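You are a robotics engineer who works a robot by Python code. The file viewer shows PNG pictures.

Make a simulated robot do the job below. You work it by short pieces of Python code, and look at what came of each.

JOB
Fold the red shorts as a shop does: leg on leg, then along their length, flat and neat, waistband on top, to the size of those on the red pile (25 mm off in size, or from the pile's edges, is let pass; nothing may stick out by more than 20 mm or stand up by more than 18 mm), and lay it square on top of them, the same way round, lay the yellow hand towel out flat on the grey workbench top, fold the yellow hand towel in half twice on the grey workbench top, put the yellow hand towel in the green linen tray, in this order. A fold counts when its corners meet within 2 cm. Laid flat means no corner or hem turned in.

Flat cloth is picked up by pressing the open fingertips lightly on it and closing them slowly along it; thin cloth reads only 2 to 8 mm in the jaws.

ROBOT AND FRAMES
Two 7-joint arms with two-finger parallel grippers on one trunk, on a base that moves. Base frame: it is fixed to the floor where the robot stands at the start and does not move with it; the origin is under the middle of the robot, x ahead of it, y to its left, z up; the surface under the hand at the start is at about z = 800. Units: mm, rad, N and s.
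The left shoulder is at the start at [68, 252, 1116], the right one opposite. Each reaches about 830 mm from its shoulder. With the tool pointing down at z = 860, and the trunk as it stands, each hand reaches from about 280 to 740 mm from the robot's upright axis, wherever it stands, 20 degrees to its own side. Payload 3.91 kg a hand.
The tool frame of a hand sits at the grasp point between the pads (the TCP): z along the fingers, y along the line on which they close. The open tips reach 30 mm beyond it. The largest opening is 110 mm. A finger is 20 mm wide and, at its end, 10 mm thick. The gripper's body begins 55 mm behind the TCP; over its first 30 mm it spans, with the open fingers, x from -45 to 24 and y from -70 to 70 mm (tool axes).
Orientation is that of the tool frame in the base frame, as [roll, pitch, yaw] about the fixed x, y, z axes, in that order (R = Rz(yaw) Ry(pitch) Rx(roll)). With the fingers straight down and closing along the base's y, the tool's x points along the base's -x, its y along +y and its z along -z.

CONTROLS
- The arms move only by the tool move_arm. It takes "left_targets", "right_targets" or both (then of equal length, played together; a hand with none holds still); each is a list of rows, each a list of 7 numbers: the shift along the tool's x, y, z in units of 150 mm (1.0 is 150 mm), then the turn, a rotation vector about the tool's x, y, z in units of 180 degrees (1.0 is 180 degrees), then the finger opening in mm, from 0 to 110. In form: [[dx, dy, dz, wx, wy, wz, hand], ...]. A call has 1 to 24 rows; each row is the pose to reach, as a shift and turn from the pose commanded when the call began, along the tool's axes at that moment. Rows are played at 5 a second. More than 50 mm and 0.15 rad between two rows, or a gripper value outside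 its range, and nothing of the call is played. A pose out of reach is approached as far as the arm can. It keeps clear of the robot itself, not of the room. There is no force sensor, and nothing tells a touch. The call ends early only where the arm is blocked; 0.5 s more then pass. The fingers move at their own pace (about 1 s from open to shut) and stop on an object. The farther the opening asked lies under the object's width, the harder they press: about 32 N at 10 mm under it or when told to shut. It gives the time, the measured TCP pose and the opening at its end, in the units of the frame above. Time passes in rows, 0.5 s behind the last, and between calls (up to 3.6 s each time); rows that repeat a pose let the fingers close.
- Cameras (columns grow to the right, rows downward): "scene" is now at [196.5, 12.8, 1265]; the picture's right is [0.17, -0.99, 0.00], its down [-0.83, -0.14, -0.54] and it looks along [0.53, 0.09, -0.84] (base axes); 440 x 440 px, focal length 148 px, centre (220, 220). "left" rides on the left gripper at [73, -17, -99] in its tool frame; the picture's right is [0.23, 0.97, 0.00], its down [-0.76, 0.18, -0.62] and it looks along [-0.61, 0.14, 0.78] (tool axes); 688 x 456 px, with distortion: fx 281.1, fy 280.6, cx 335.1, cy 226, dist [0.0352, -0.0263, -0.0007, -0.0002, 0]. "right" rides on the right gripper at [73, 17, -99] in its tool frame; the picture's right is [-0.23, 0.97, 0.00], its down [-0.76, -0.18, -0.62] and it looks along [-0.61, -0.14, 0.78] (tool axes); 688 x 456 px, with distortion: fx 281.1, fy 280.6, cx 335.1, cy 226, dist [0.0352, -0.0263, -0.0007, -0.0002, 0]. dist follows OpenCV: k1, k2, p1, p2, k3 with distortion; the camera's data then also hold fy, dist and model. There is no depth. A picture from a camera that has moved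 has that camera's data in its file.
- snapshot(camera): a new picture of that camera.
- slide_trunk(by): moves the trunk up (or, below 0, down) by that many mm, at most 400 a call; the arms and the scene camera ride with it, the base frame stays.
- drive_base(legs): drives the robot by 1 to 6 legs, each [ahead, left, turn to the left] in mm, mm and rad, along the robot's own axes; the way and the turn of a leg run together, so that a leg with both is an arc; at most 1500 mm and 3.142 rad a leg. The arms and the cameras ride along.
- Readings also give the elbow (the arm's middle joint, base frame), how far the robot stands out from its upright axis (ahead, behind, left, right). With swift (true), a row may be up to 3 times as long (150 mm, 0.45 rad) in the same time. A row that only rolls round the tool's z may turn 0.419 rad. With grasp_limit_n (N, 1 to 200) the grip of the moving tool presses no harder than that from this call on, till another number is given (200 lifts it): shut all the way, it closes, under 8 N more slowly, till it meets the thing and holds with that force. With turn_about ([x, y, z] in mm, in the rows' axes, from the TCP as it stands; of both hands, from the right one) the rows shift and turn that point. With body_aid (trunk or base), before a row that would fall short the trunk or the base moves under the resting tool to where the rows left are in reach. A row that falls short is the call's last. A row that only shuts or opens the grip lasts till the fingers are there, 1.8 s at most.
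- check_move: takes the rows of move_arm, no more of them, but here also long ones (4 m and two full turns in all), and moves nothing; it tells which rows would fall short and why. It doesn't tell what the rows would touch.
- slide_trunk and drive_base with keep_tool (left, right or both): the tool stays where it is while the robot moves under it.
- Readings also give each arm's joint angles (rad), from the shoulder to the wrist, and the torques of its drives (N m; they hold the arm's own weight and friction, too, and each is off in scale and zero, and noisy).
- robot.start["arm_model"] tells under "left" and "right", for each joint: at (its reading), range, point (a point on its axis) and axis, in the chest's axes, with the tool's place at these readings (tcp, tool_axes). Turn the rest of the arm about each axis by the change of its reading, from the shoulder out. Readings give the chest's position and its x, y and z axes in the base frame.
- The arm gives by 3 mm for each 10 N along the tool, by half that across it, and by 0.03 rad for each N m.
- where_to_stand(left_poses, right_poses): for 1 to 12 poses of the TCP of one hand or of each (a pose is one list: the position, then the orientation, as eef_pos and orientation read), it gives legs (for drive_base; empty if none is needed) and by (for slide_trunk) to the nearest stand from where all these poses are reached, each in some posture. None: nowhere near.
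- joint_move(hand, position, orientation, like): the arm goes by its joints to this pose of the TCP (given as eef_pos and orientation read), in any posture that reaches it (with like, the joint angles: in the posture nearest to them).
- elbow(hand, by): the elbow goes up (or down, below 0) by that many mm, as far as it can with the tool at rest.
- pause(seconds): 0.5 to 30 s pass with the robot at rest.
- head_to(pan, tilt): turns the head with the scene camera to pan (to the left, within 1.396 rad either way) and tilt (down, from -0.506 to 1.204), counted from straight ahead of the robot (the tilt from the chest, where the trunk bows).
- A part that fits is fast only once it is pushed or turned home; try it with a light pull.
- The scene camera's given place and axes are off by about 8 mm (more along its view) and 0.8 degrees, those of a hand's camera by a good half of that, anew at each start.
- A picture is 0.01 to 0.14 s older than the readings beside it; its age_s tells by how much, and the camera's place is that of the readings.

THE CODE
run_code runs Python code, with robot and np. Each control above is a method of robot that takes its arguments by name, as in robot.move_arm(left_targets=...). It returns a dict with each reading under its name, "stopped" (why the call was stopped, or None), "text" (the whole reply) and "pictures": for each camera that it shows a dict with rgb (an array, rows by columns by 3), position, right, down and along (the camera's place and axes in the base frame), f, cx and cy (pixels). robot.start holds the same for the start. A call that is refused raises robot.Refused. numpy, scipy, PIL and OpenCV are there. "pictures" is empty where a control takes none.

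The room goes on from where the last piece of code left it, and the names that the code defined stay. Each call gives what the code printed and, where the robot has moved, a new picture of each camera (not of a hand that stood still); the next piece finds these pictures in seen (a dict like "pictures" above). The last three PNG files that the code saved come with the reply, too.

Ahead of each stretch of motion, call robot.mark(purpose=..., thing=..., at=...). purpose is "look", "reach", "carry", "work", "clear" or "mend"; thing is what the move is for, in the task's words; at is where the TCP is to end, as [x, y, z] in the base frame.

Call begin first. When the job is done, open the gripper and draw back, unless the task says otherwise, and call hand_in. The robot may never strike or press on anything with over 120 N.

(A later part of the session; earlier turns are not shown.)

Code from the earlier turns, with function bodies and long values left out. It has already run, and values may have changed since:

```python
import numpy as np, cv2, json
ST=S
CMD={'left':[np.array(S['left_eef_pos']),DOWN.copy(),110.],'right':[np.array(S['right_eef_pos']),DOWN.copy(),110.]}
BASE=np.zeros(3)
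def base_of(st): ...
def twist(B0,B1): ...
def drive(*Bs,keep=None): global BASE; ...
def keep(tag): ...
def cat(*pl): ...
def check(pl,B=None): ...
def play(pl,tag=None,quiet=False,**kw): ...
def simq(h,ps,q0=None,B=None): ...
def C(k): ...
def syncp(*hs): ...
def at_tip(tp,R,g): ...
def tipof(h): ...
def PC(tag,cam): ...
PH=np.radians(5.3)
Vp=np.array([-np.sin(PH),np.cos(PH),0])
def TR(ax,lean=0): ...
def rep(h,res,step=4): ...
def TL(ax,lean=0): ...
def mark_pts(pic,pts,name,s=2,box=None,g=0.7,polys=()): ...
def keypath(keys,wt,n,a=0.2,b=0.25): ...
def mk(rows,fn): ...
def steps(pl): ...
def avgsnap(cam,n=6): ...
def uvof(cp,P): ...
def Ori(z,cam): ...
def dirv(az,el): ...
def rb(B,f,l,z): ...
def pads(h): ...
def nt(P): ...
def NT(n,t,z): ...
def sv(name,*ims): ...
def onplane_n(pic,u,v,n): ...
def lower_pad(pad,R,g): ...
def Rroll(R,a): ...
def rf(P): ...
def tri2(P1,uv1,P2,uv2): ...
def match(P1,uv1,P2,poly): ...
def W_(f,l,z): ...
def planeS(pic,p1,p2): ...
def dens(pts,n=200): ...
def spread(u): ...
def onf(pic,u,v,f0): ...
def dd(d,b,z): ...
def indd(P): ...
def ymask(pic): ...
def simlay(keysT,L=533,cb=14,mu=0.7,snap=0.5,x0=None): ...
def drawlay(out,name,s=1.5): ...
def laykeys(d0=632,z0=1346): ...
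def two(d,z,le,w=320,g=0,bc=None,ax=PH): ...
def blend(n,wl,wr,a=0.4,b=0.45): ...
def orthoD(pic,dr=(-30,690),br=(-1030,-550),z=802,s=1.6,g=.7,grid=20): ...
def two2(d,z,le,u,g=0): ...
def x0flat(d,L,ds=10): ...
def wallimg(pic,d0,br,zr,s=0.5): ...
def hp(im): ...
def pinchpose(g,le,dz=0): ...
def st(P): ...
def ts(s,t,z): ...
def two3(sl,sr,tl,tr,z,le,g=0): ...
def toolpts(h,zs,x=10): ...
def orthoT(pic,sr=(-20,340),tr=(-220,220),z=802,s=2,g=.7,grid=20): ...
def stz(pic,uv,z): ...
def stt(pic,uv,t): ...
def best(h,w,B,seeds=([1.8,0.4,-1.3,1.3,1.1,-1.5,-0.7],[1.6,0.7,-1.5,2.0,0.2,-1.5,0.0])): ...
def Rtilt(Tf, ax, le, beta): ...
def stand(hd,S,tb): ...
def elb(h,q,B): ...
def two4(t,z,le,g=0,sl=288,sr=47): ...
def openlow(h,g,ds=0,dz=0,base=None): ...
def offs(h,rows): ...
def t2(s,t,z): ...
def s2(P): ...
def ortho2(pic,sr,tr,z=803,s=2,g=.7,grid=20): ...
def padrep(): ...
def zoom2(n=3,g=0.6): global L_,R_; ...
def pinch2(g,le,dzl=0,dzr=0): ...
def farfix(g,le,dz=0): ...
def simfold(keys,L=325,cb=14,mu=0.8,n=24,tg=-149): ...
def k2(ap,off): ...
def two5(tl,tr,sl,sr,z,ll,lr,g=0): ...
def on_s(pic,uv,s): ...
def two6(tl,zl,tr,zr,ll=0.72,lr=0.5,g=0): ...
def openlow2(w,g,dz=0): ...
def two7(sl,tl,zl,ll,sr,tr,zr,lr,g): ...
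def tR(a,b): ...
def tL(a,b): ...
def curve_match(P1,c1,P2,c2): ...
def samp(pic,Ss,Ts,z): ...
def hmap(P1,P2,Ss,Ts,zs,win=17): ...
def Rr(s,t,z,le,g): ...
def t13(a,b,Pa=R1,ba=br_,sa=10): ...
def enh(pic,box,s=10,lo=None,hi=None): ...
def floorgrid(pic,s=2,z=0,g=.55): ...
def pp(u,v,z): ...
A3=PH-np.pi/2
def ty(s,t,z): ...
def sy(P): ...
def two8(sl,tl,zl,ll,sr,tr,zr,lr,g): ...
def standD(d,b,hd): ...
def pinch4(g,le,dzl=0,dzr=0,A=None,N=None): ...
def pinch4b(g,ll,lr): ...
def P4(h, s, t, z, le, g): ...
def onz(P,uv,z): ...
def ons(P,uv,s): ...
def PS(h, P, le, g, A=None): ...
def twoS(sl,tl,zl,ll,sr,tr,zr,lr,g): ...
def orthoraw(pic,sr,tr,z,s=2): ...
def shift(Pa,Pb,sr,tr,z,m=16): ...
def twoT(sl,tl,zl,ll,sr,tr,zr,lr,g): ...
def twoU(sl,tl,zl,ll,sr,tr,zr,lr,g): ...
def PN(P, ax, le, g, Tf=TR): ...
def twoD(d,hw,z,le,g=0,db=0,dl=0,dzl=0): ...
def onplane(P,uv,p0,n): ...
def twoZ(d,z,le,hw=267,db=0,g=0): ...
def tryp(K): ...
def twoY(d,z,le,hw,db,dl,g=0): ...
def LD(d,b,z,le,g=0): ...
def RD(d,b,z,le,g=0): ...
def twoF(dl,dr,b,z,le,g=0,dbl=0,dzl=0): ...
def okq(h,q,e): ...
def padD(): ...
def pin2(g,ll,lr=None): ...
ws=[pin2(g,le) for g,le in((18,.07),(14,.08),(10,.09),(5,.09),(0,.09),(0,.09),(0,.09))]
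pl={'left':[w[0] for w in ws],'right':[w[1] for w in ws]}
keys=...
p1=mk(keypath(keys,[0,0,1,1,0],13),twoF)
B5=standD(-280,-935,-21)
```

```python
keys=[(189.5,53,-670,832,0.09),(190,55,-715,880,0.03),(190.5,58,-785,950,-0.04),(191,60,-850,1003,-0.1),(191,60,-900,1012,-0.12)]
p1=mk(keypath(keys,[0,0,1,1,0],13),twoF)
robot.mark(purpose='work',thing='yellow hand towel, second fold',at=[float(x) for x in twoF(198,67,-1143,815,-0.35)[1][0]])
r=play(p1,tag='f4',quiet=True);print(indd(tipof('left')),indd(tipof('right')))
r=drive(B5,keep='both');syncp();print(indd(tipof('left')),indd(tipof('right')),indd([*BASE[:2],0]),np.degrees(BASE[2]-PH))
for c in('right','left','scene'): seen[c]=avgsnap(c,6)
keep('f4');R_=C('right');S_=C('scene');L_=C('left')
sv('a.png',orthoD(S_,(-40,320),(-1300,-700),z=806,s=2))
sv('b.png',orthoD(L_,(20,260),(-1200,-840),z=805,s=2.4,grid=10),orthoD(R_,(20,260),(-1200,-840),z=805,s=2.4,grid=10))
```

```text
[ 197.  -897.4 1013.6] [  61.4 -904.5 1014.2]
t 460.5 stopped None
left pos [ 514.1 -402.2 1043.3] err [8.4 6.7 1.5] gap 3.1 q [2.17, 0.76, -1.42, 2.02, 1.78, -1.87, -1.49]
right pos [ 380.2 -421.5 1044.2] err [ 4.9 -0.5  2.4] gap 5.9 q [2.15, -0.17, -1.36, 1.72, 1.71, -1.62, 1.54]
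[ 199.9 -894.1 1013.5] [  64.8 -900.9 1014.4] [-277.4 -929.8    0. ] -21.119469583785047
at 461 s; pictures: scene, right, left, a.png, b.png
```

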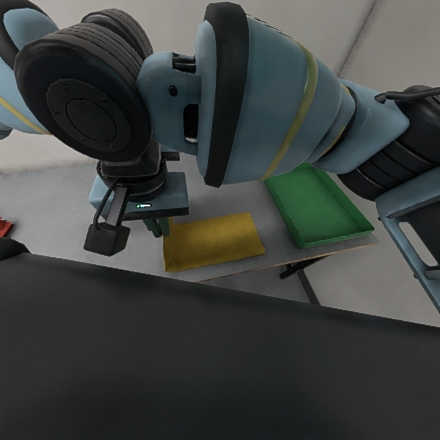

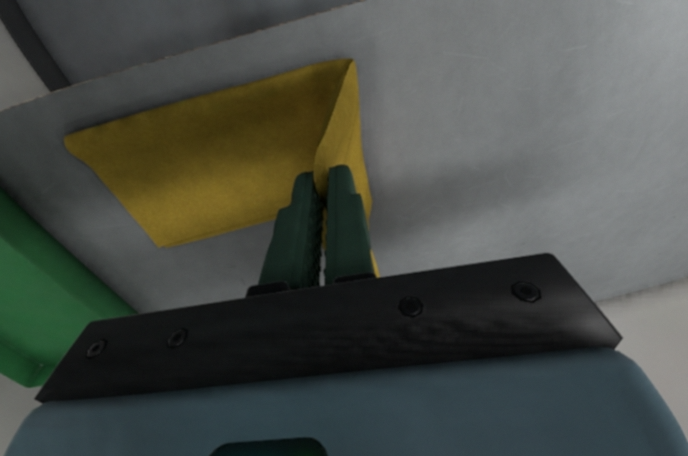

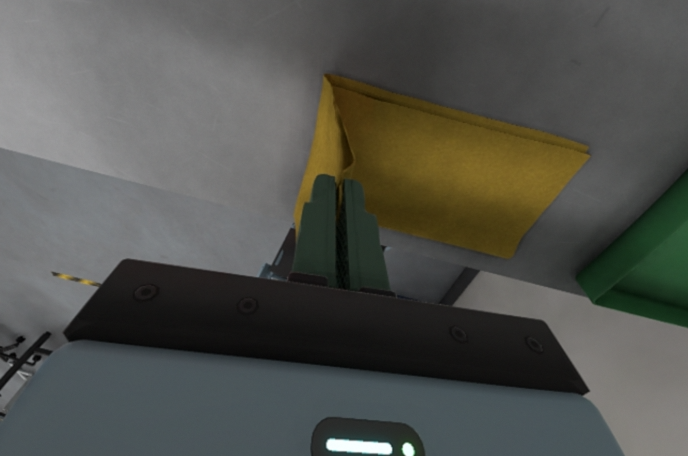

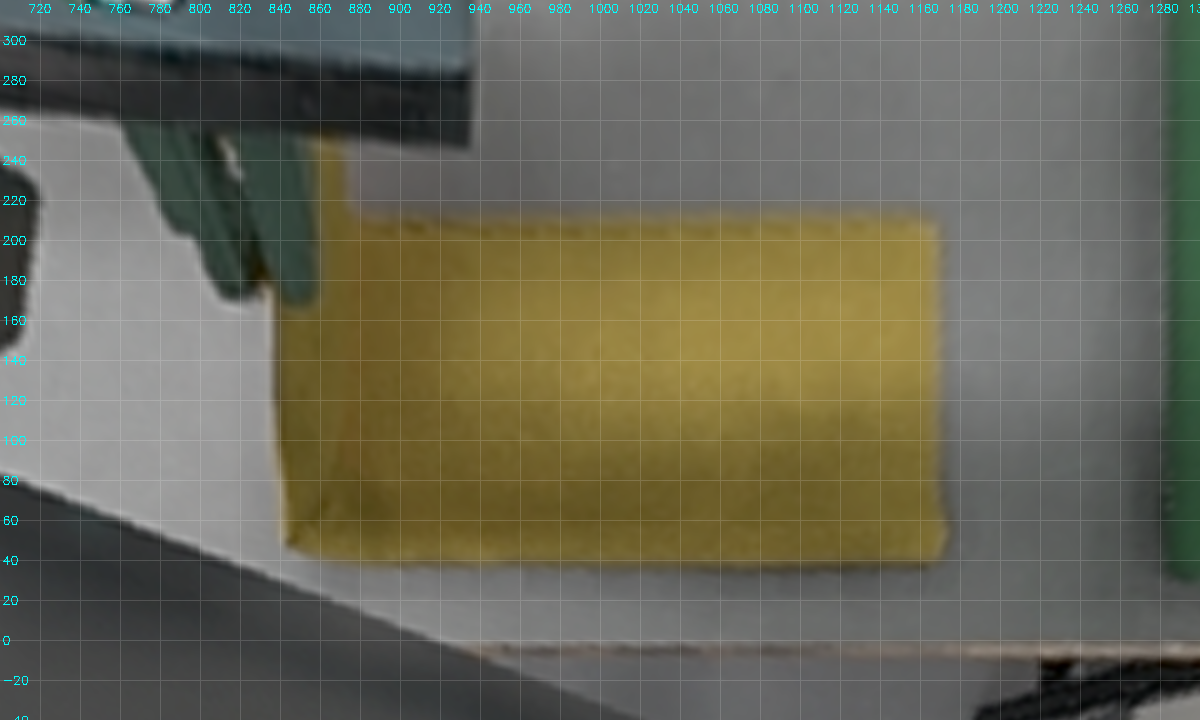

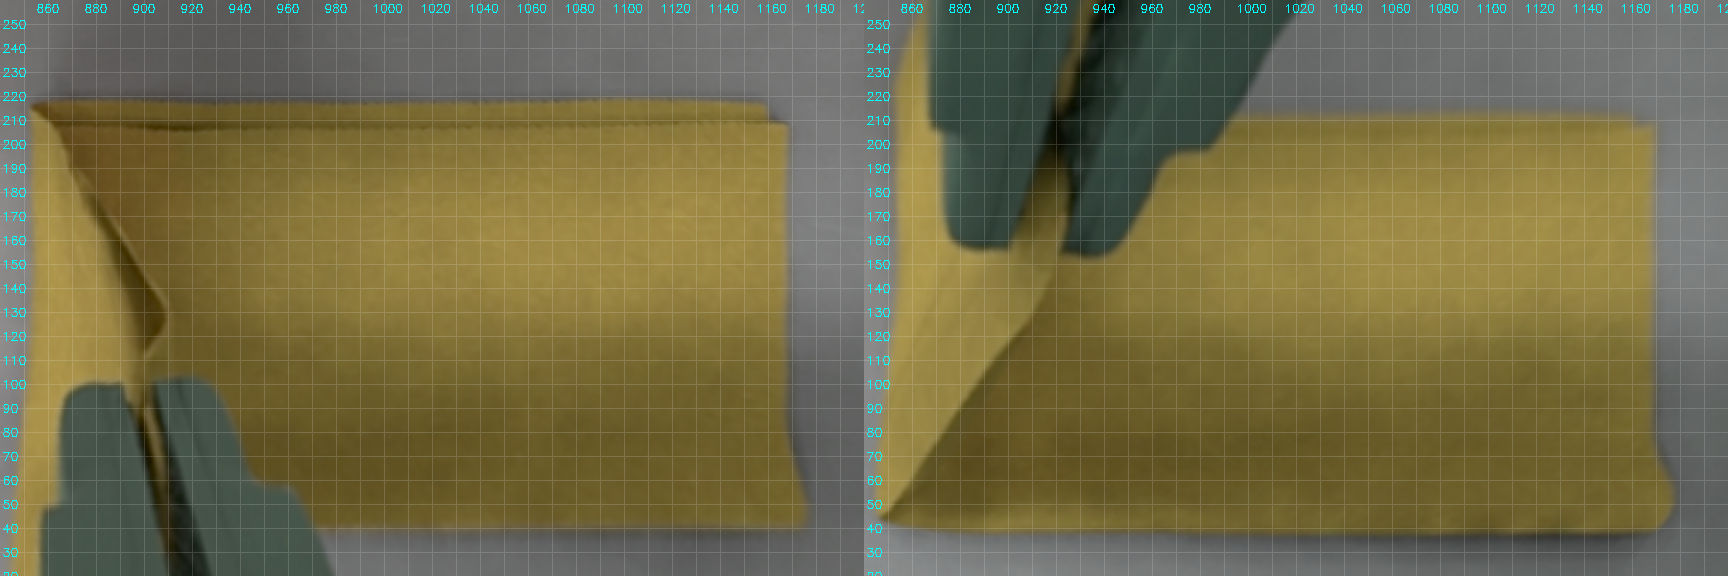

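```python
keys=[(199.9,64.8,-900.9,1014,-0.12,0,6.8),(196,60,-950,978,-0.17,0,3),(194,58,-1005,930,-0.24,0,-3),(193.5,57.5,-1068,873,-0.32,0,-7),(193.5,57.5,-1104,840,-0.35,0,-8)]
p3=mk(keypath(keys,[0,0,1,1,0,0,0],14),twoF);steps(p3);check(p3)
for h in p3: rep(h,simq(h,p3[h]))
pe=mk([(193.5,57.5,-1135,812,-0.35,0,-8),(193.5,57.5,-1165,818,-0.25,24,-8)],twoF)
for h in pe: rep(h,simq(h,p3[h]+pe[h]))
```

```text
left rows 14 max step 25.0 mm 0.023 rad
right rows 14 max step 23.5 mm 0.023 rad
rows 14 | every row is in reach
left maxerr 0.0 minmargin [0.8  0.34 0.87 0.5  1.1  0.14 1.44] maxstep 0.1 end [ 1.93 -0.06 -1.69  1.14  1.52 -1.77 -1.56]
right maxerr 0.0 minmargin [0.82 0.26 1.04 0.4  1.15 0.39 1.46] maxstep 0.07 end [ 1.74  0.6  -1.52  2.1   1.45 -1.27  1.1 ]
left maxerr 0.0 minmargin [0.8  0.18 0.84 0.5  1.1  0.14 1.33] maxstep 0.23 end [ 1.89 -0.22 -1.69  0.86  1.49 -1.66 -1.67]
right maxerr 0.0 minmargin [0.82 0.26 1.   0.4  1.15 0.39 1.46] maxstep 0.11 end [ 1.75  0.7  -1.56  2.08  1.42 -1.31  0.99]
at 461 s; pictures: scene
```

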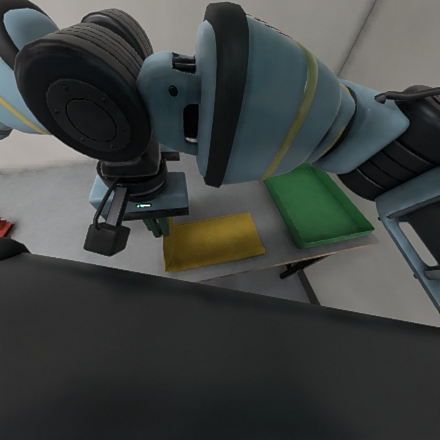

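```python
r=play(p3,tag='f5');print(indd(tipof('left')),indd(tipof('right')))
for c in('right','left','scene'): seen[c]=avgsnap(c,6)
keep('f5');R_=C('right');S_=C('scene');L_=C('left')
sv('a.png',np.vstack([orthoD(L_,(140,240),(-1200,-860),z=807,s=4.5,grid=10),orthoD(R_,(20,120),(-1200,-860),z=810,s=4.5,grid=10)]))
sv('c.png',mark_pts(L_,[],None,s=5,box=(260,110,420,280),g=.6),mark_pts(R_,[],None,s=5,box=(240,100,400,270),g=.6))
```

```text
t 463.8 stopped None
left pos [ 525.8 -626.9  867.4] err [-2.6 -0.5 -0.8] gap 3.1 q [1.99, -0.06, -1.78, 1.16, 1.61, -1.71, -1.55]
right pos [ 392.5 -628.7  868.3] err [0.3 2.3 0.1] gap 5.7 q [1.74, 0.59, -1.51, 2.1, 1.45, -1.29, 1.1]
[  190.7 -1112.3   839.2] [   57.9 -1101.8   840.1]
at 464 s; pictures: scene, right, left, a.png, c.png
```

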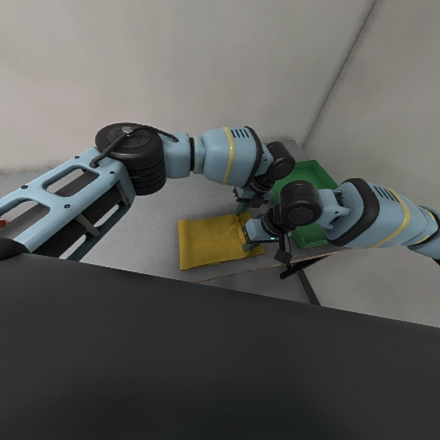

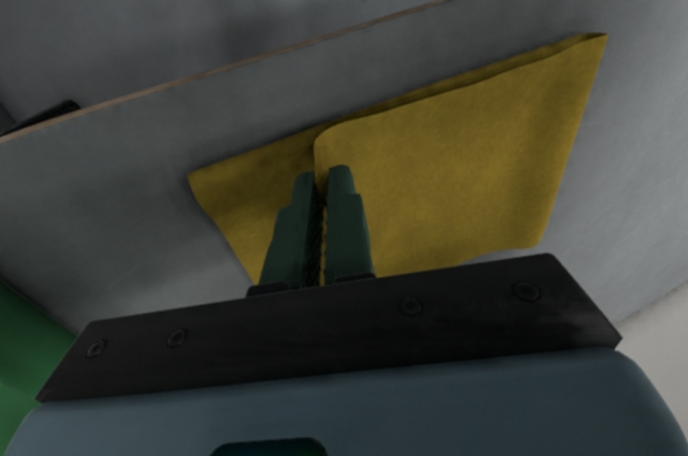

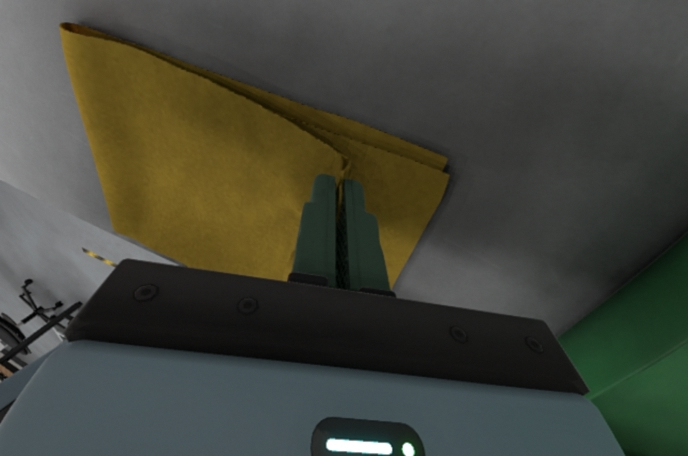

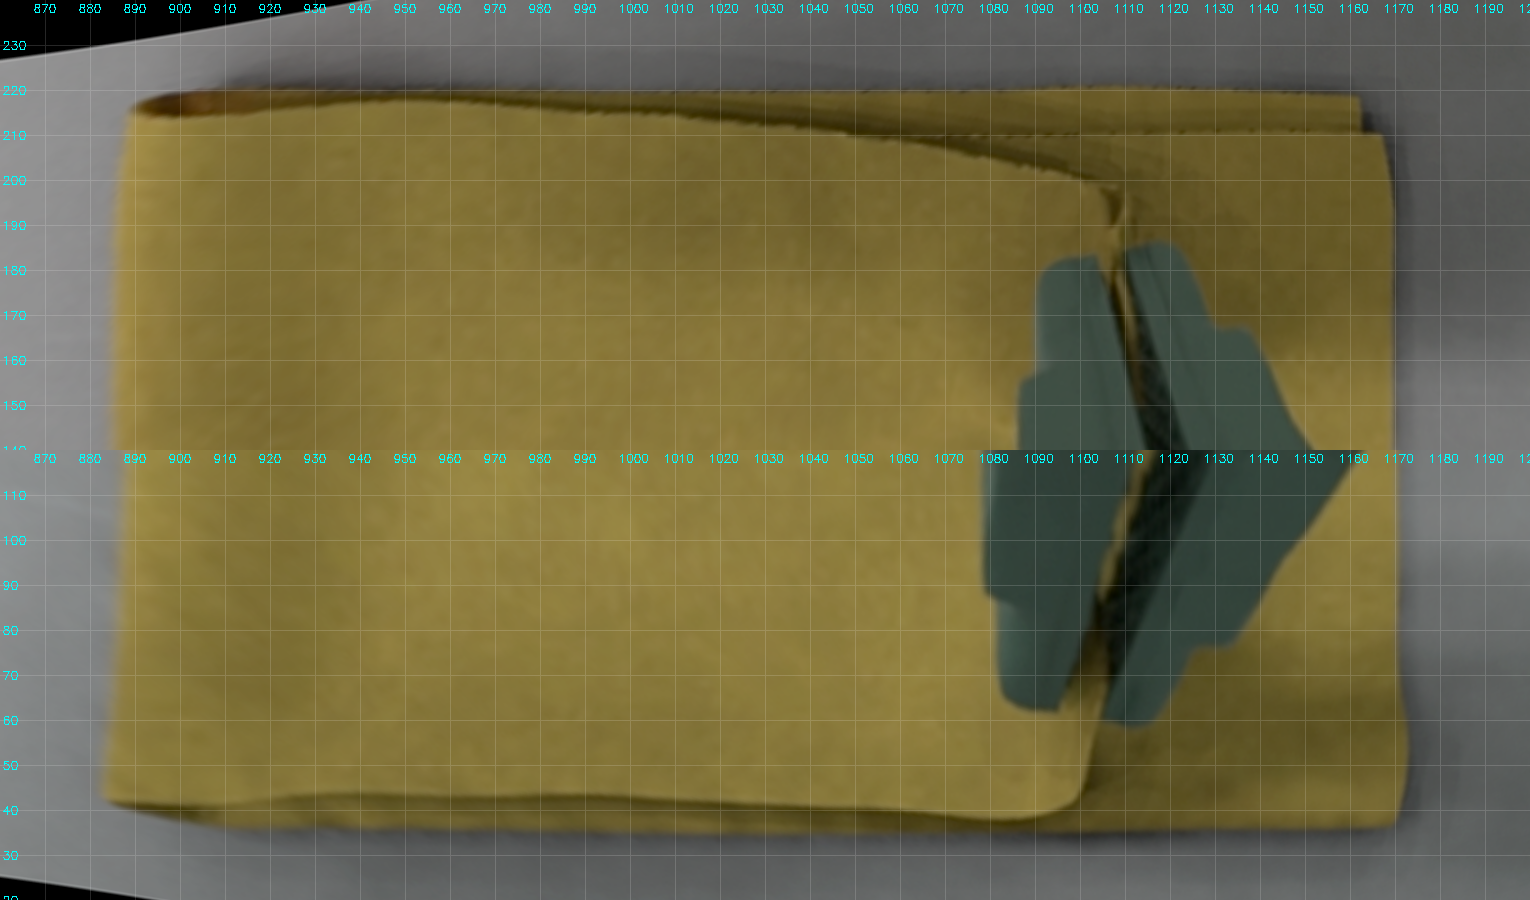

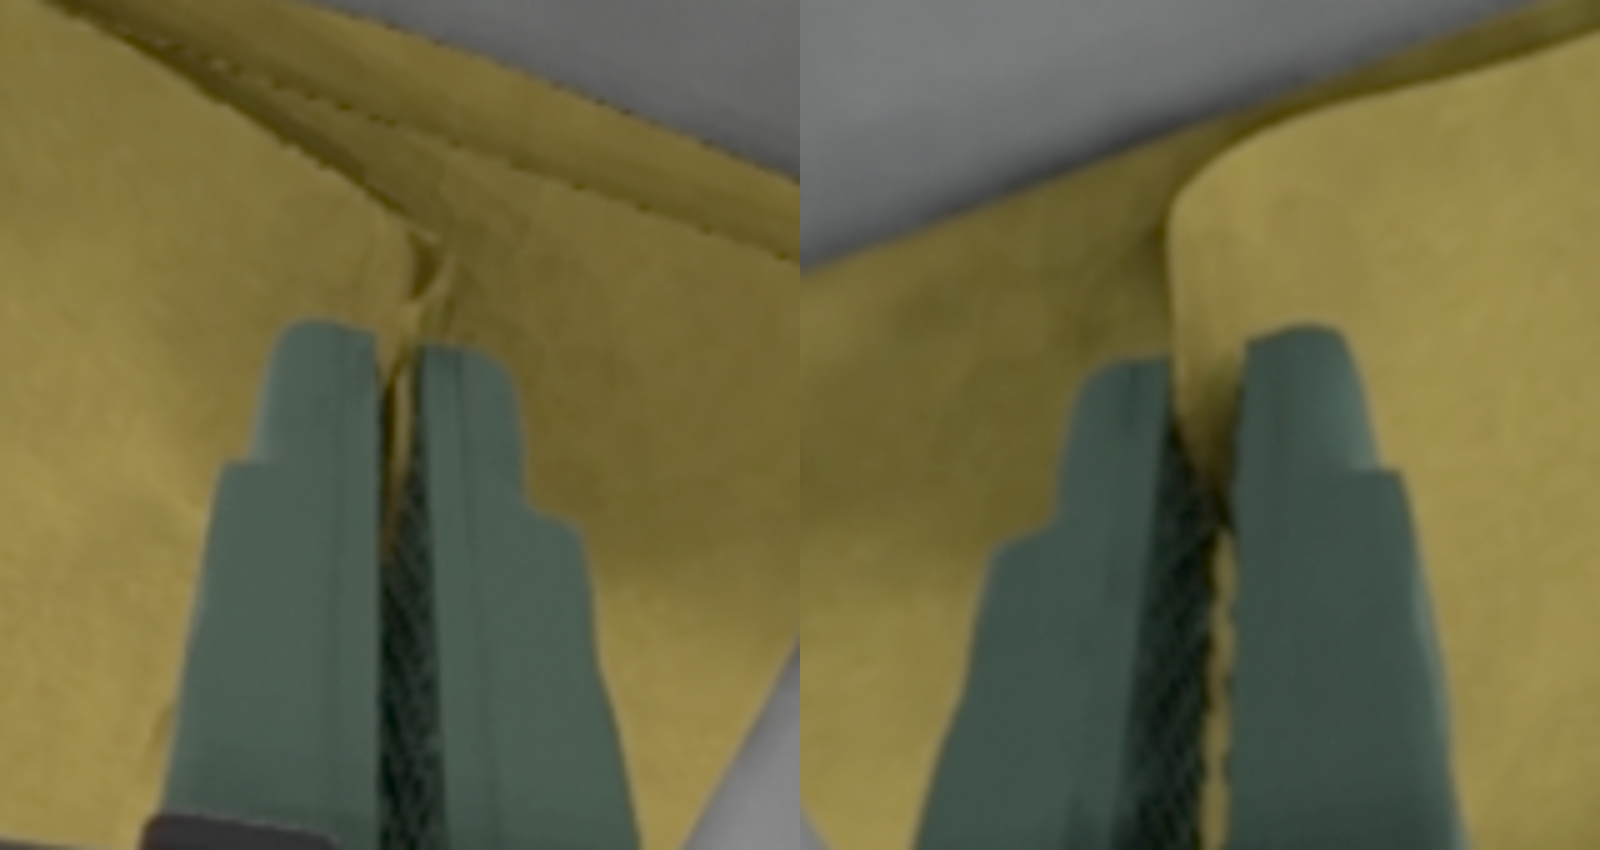

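```python
seen['scene']=avgsnap('scene',10);S_=C('scene');print(indd(S_['position']),indd(L_['position']),indd(R_['position']))
sv('a.png',orthoD(S_,(20,240),(-1200,-860),z=813,s=4,grid=10))
bS=(170,210,200,280)
sv('b.png',enh(L_,(50,10,130,70),9),enh(R_,(560,20,620,80),9),enh(S_,bS,9))
```

```text
[ -95.4 -988.1 1277.7] [  270.  -1140.6   967.2] [  -15.5 -1128.4   967.4]
at 464 s; pictures: a.png, b.png
```

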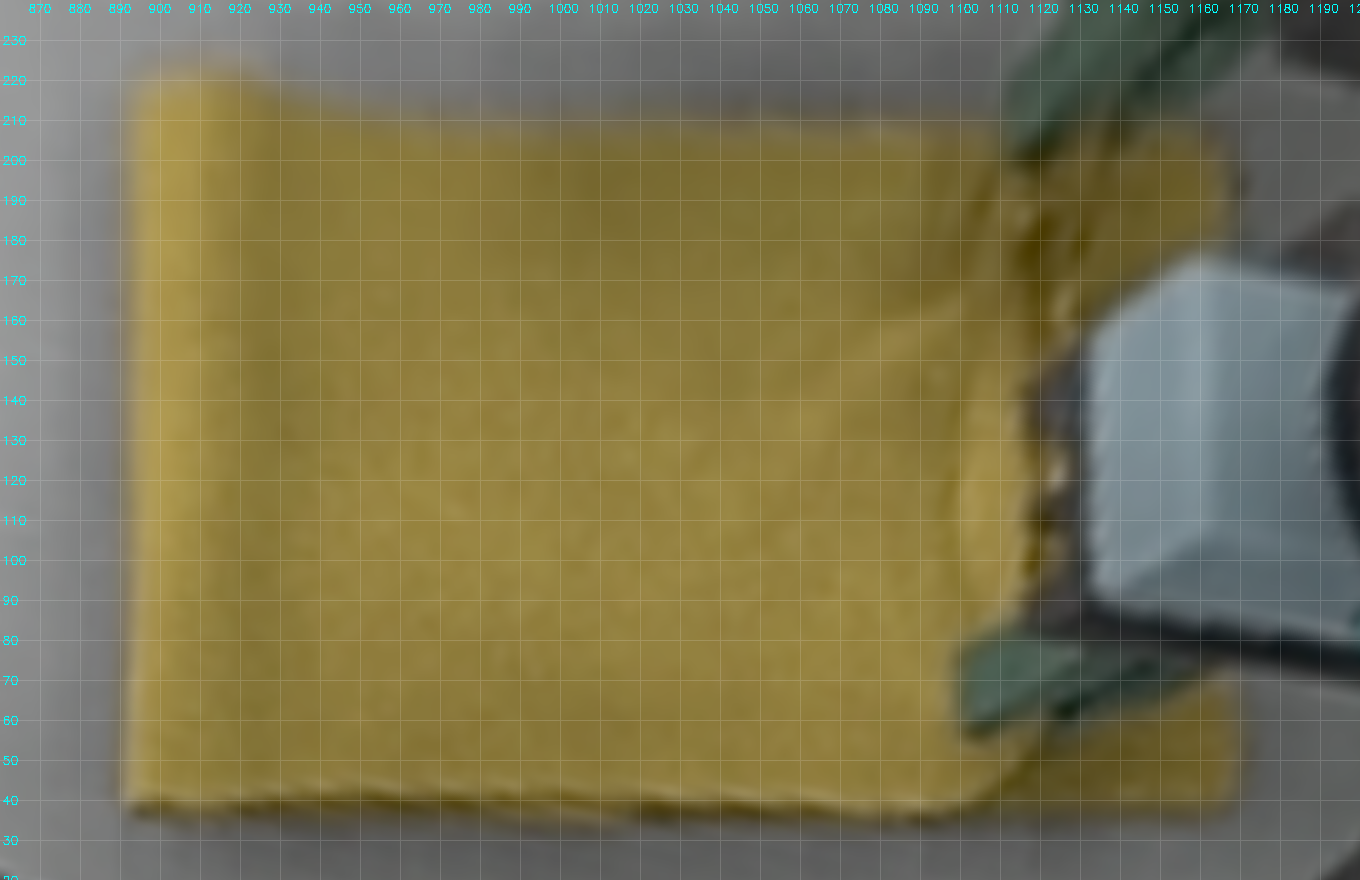

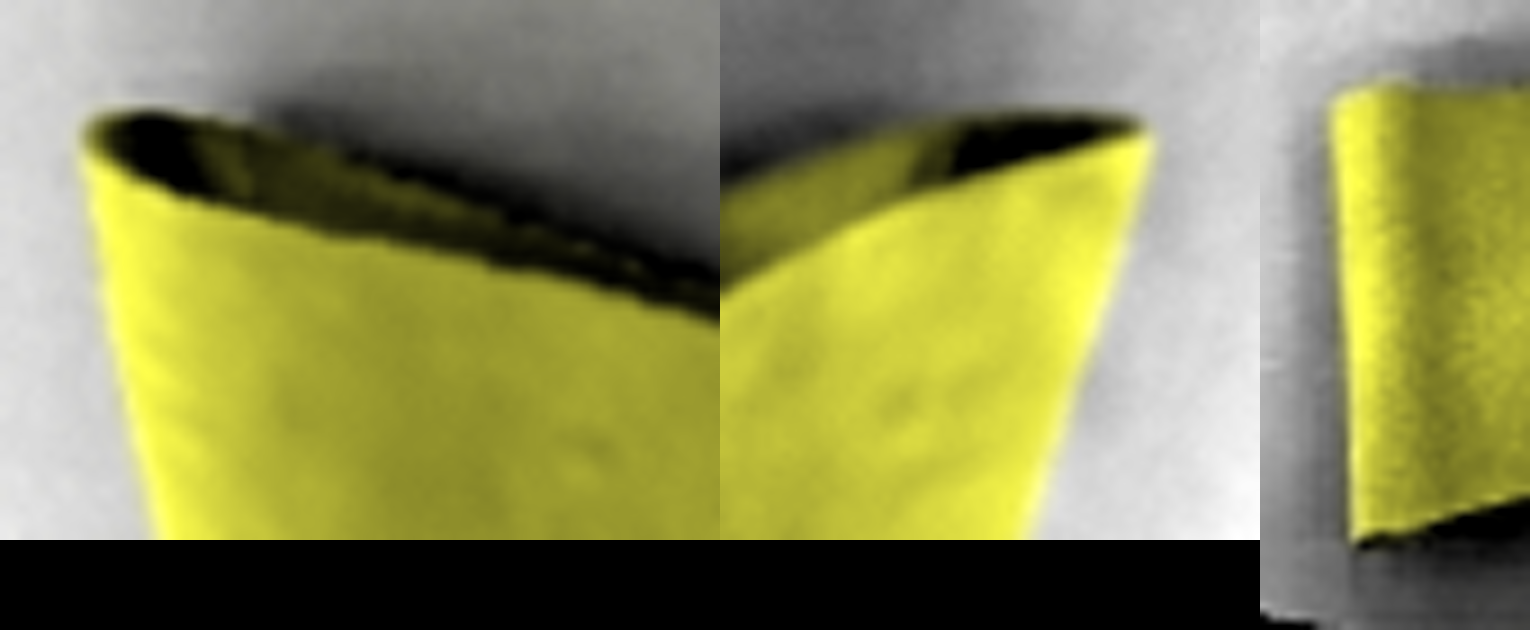

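```python
wl=at_tip(dd(201,-1130,815),TL(A3,-0.35),0);wr=at_tip(dd(57.5,-1129.5,817),TR(A3,-0.35),0)
pl=blend(5,wl,wr)
for g in(14,30,30): pl['left'].append(openlow2(wl,g));pl['right'].append(openlow2(wr,g))
steps(pl)
r=play(pl,tag='f6',quiet=True);padD()
for c in('right','left','scene'): seen[c]=avgsnap(c,6)
keep('f6');R_=C('right');S_=C('scene');L_=C('left')
sv('a.png',np.vstack([orthoD(L_,(140,240),(-1200,-1000),z=807,s=5,grid=10),orthoD(R_,(20,120),(-1200,-1000),z=810,s=5,grid=10)]))
sv('c.png',mark_pts(L_,[],None,s=5,box=(270,120,430,290),g=.5),mark_pts(R_,[],None,s=5,box=(230,110,390,280),g=.5))
```

```text
left rows 8 max step 9.2 mm 0.000 rad
right rows 8 max step 9.9 mm 0.000 rad
left [[200.5, -1105.1, 823.9], [200.6, -1133.2, 813.7]] [-1.7  2.2 -2.8] gap 29.9 [-0.  0.  0.]
right [[58.1, -1102.2, 826.0], [58.3, -1130.5, 815.5]] [ 6.8  8.  -5.5] gap 30.2 [ 0.01 -0.    0.  ]
at 466 s; pictures: scene, right, left, a.png, c.png
```

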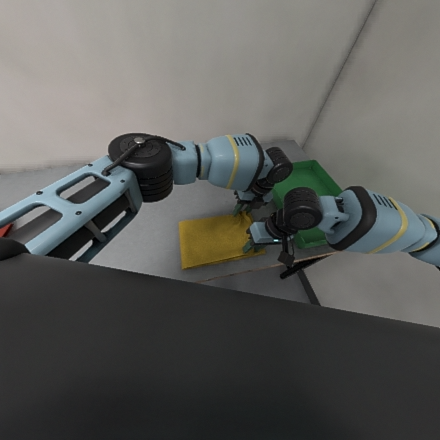

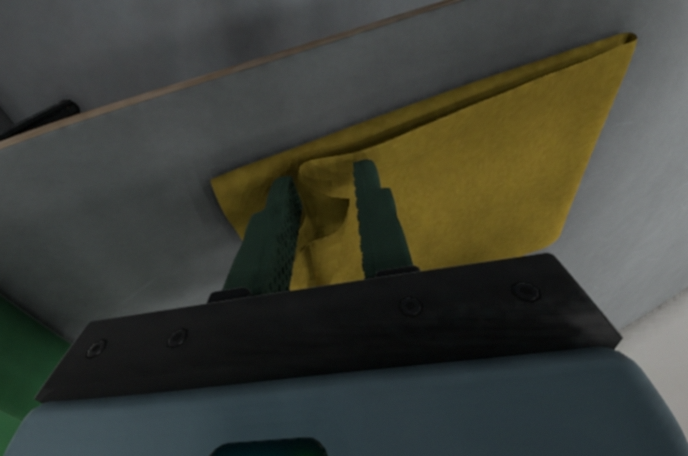

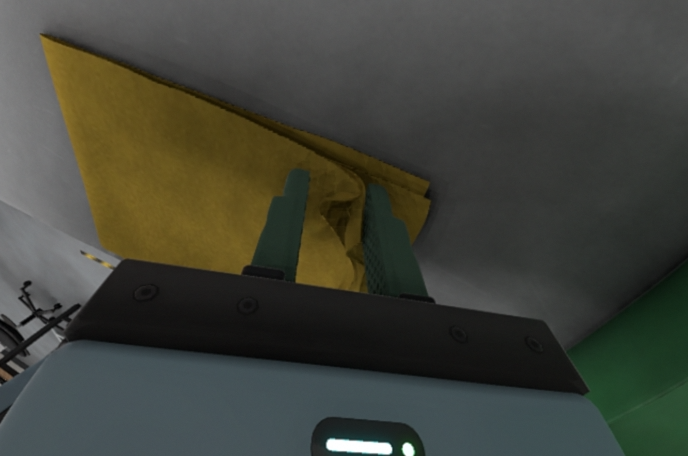

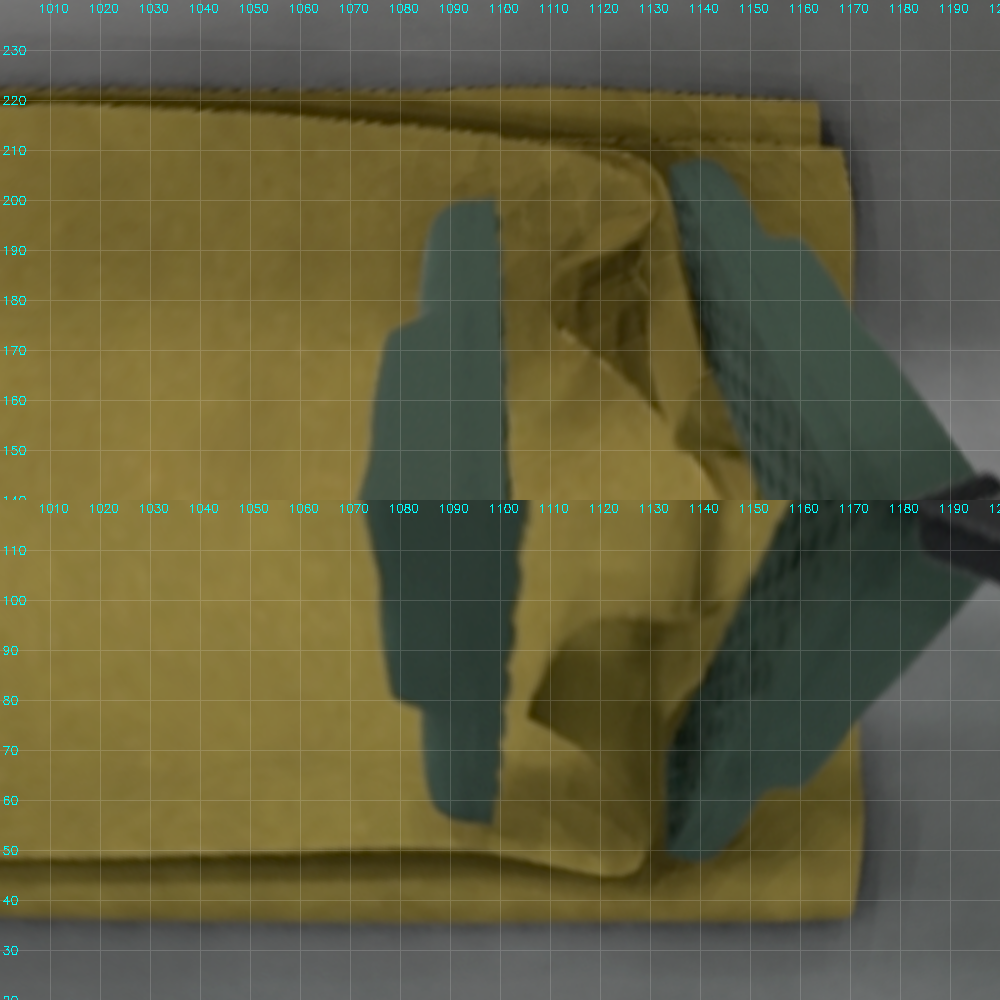

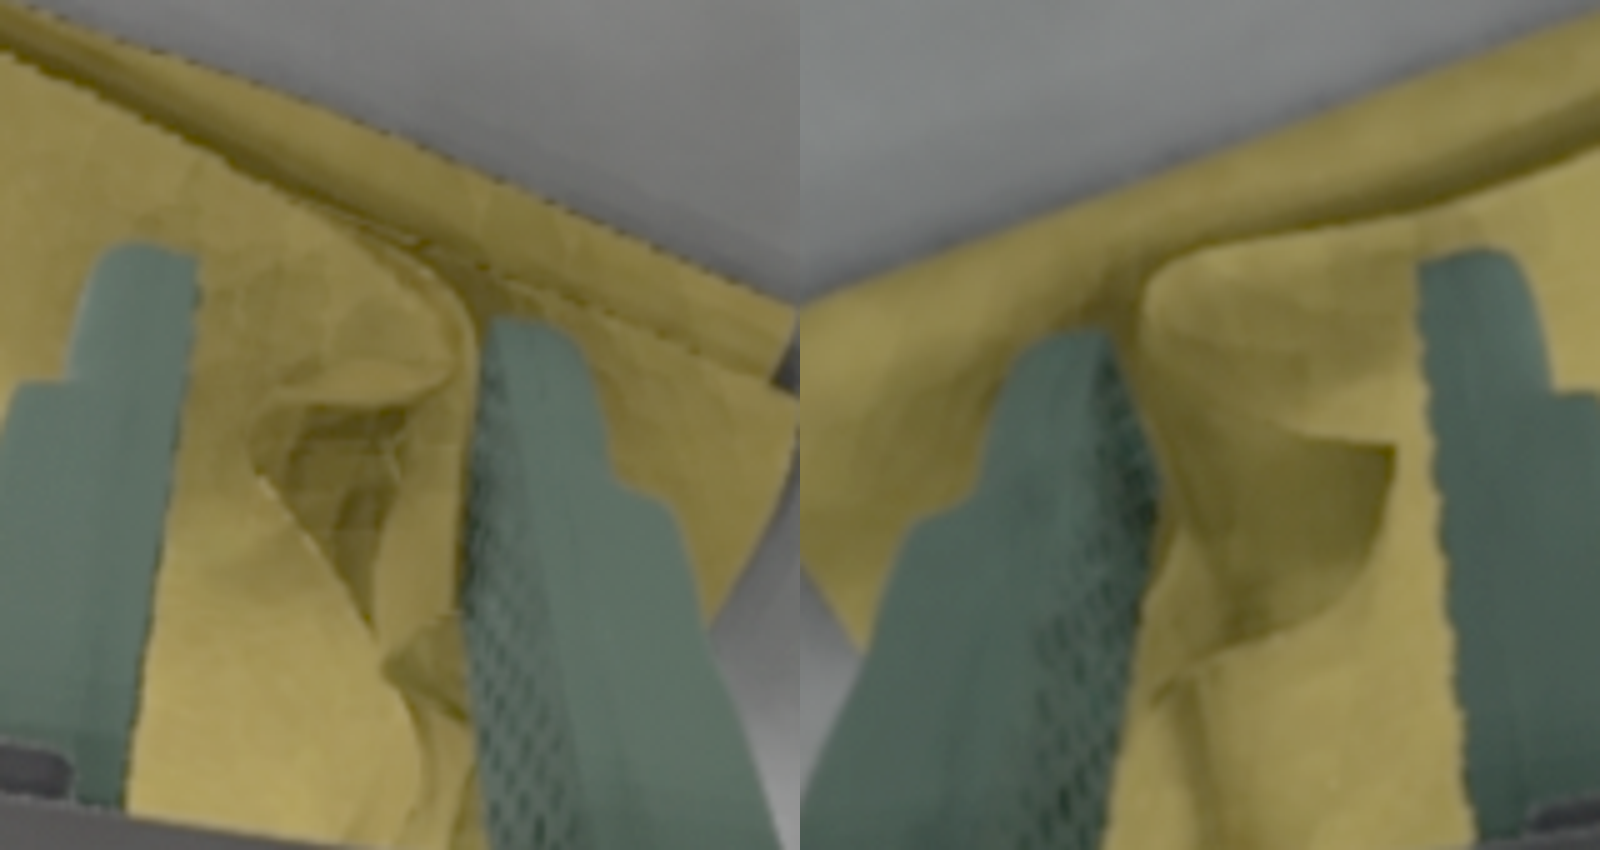

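```python
def UP(h,d,b,z,le,g):
    # pose with the left (+b) pad's tip at d,b,z
    return PS(h,dd(d,b,z),le,g,A3)
def twoS3(dl,dr,bl,br,zl,zr,le,g): return UP('left',dl,bl,zl,le,g),UP('right',dr,br,zr,le,g)
print([indd(CMD[h][0]+30*CMD[h][1][:,2]+15*CMD[h][1][:,1]*np.sign(CMD[h][1][:,1]@Vp)) for h in CMD])
keys=[(201,57.5,-1103.2,-1102.7,824.8,826.8,-0.35,30),(201,57.5,-1112,-1111,825,829,-0.2,30),(201,57.5,-1128,-1127,824,830,-0.08,30),(201,57.5,-1146,-1146,820,827,-0.03,30),(201,57.5,-1162,-1164,818,825,-0.02,30),(201,57.5,-1170,-1172,828,833,-0.02,30),(201,57.5,-1168,-1170,852,856,-0.02,30)]
pl=mk(keypath(keys,[0,0,1,0,1,0,100,0],15),twoS3);steps(pl);check(pl)
for h in pl: rep(h,simq(h,pl[h]))
```

```text
[array([  201. , -1103.2,   824.8]), array([   57.5, -1102.7,   826.8])]
left rows 15 max step 9.3 mm 0.067 rad
right rows 15 max step 10.2 mm 0.067 rad
rows 15 | every row is in reach
left maxerr 0.0 minmargin [0.99 0.33 0.79 1.06 1.29 0.33 1.41] maxstep 0.05 end [ 1.98 -0.05 -1.66  1.15  1.54 -1.48 -1.58]
right maxerr 0.0 minmargin [1.08 0.95 0.95 0.39 1.44 0.47 1.82] maxstep 0.05 end [ 1.89  0.63 -1.58  2.12  1.42 -1.54  1.12]
at 466 s; pictures: scene
```

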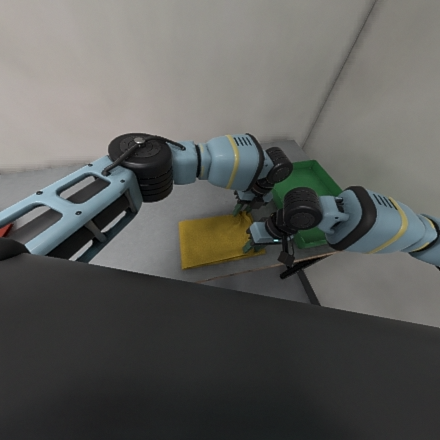

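```python
robot.mark(purpose='clear',thing='yellow hand towel',at=[float(x) for x in pl['right'][-1][0]])
r=play(pl,tag='f7',quiet=True);padD()
for c in('right','left','scene'): seen[c]=avgsnap(c,8)
keep('f7');R_=C('right');S_=C('scene');L_=C('left')
sv('a.png',np.vstack([orthoD(L_,(140,240),(-1200,-1000),z=810,s=5,grid=10),orthoD(R_,(20,120),(-1200,-1000),z=812,s=5,grid=10)]))
sv('c.png',mark_pts(L_,[],None,s=6,box=(240,90,380,220),g=.5),mark_pts(R_,[],None,s=6,box=(290,80,430,210),g=.5))
```

```text
left [[199.5, -1169.2, 851.6], [199.5, -1199.1, 850.9]] [-0.5  1.3 -5.6] gap 29.9 [0.   0.01 0.  ]
right [[57.5, -1169.6, 853.7], [57.6, -1199.8, 853.1]] [ 3.2  5.8 -5.4] gap 30.2 [0. 0. 0.]
at 469 s; pictures: scene, right, left, a.png, c.png
```

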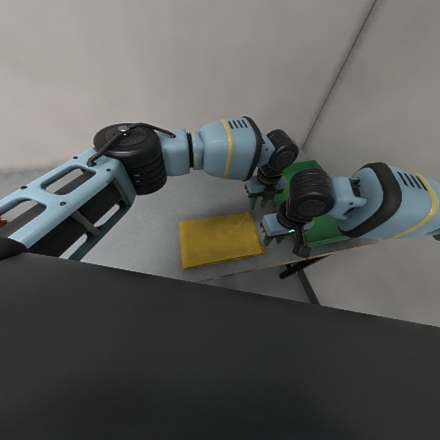

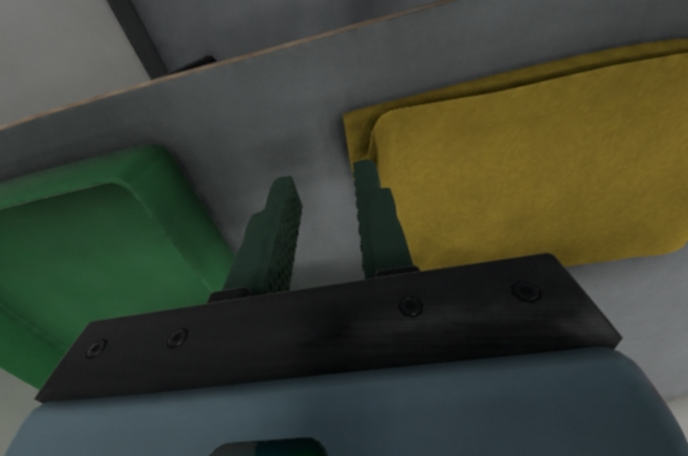

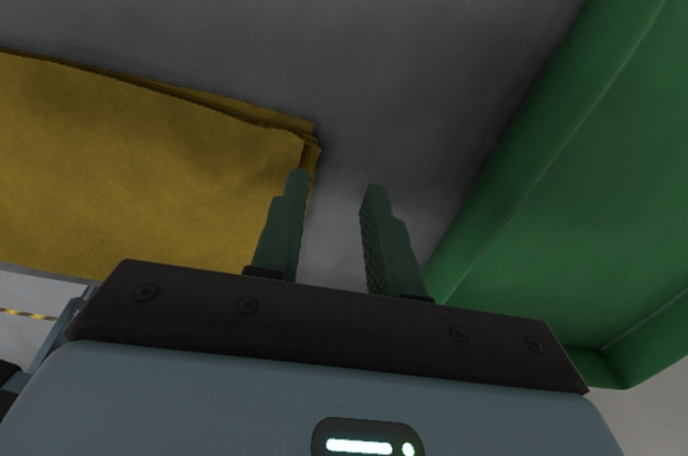

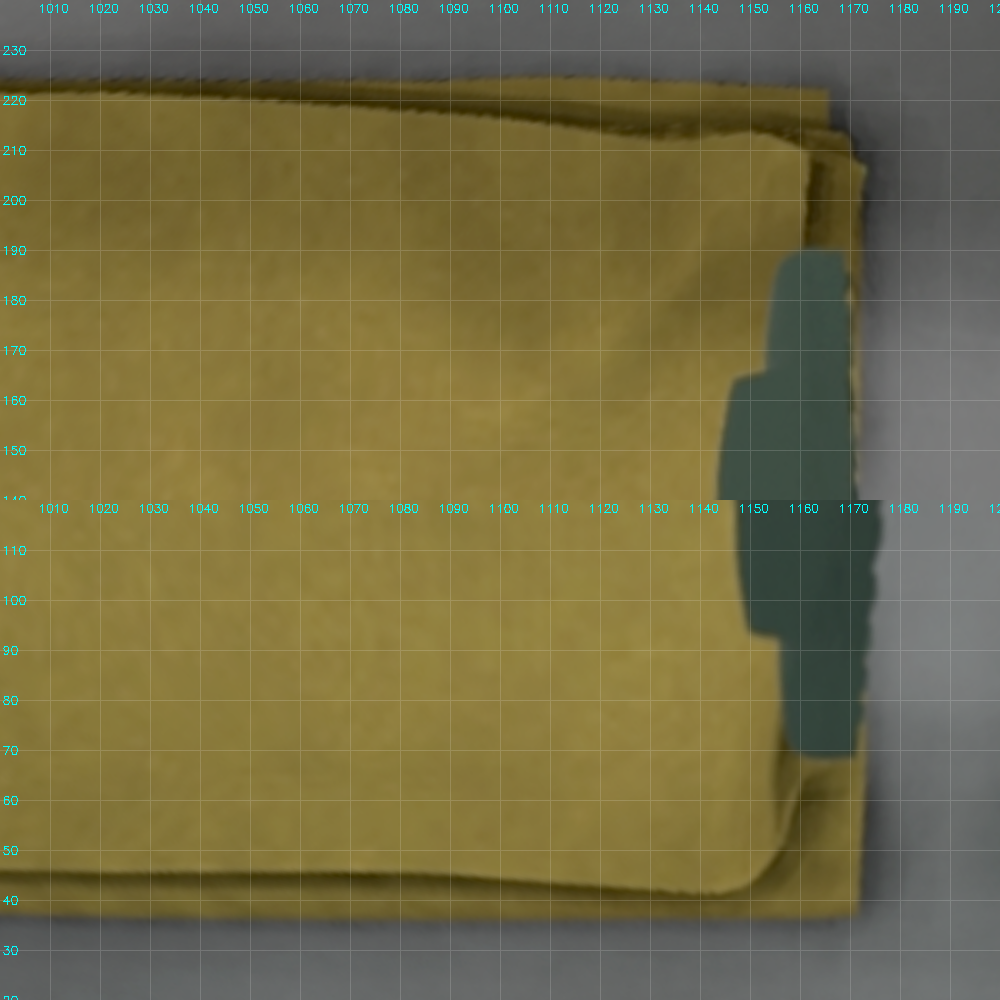

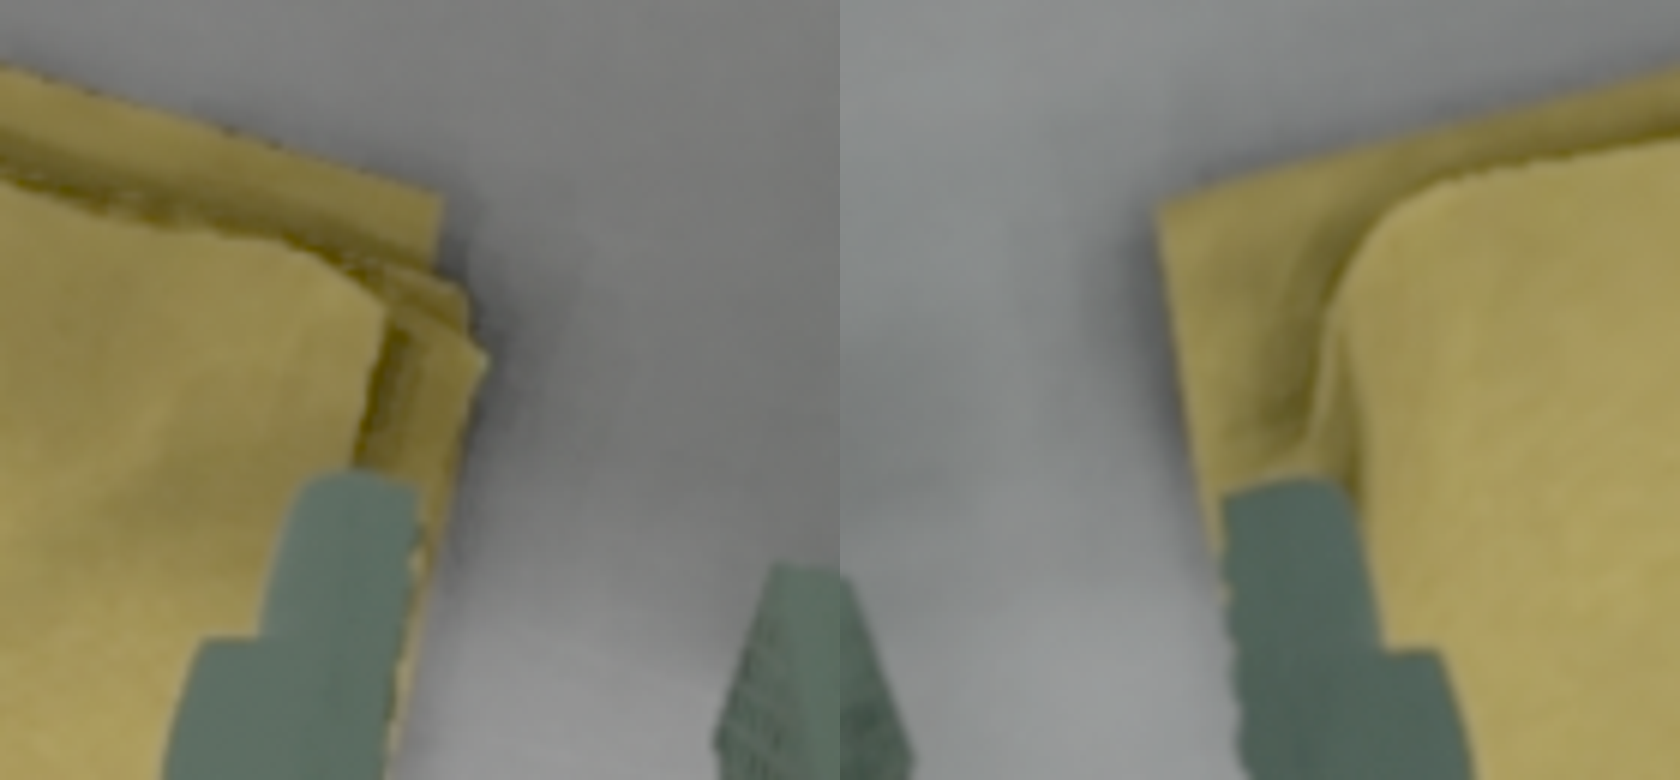

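```python
keys=[(201,57.5,-1168,-1170,852,856,-0.02,30),(203,54,-1158,-1150,842,848,-0.01,30),(204,52,-1158,-1147,830,832,0,30),(204,52,-1163,-1158,818,821,0,30),(204,52,-1166,-1166,810,812,0,30),(204,52,-1166,-1167,804.5,806,0,30)]
pl=mk(keypath(keys,[0,0,0,1,0,1,0,0],11),twoS3)
w=twoS3(*keys[-1]);pl=cat(pl,{'left':[w[0]],'right':[w[1]]})
steps(pl)
robot.mark(purpose='work',thing='yellow hand towel, pat the fold flat',at=[float(x) for x in pl['right'][-1][0]])
r=play(pl,tag='f8',quiet=True);padD()
pl=blend(5,*twoS3(204,53,-1172,-1176,850,853,0,30))
robot.mark(purpose='clear',thing='yellow hand towel',at=[float(x) for x in pl['right'][-1][0]])
r=play(pl,tag='f9',quiet=True)
for c in('right','left','scene'): seen[c]=avgsnap(c,8)
keep('f9');R_=C('right');S_=C('scene');L_=C('left')
sv('a.png',np.vstack([orthoD(L_,(140,240),(-1200,-1000),z=810,s=5,grid=10),orthoD(R_,(20,120),(-1200,-1000),z=812,s=5,grid=10)]))
sv('c.png',mark_pts(L_,[],None,s=6,box=(240,90,380,220),g=.5),mark_pts(R_,[],None,s=6,box=(290,80,430,210),g=.5))
sv('b.png',orthoD(S_,(10,250),(-1210,-860),z=812,s=4,grid=10))
```

```text
left rows 12 max step 6.7 mm 0.006 rad
right rows 12 max step 8.6 mm 0.006 rad
left [[202.2, -1165.4, 805.4], [202.2, -1195.3, 805.2]] [ 0.3  0.5 -1.8] gap 29.9 [ 0. -0.  0.]
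right [[51.6, -1165.7, 806.1], [51.7, -1195.8, 805.9]] [ 5.   6.7 -3.1] gap 30.1 [ 0.01 -0.    0.01]
at 473 s; pictures: scene, right, a.png, c.png, b.png
```

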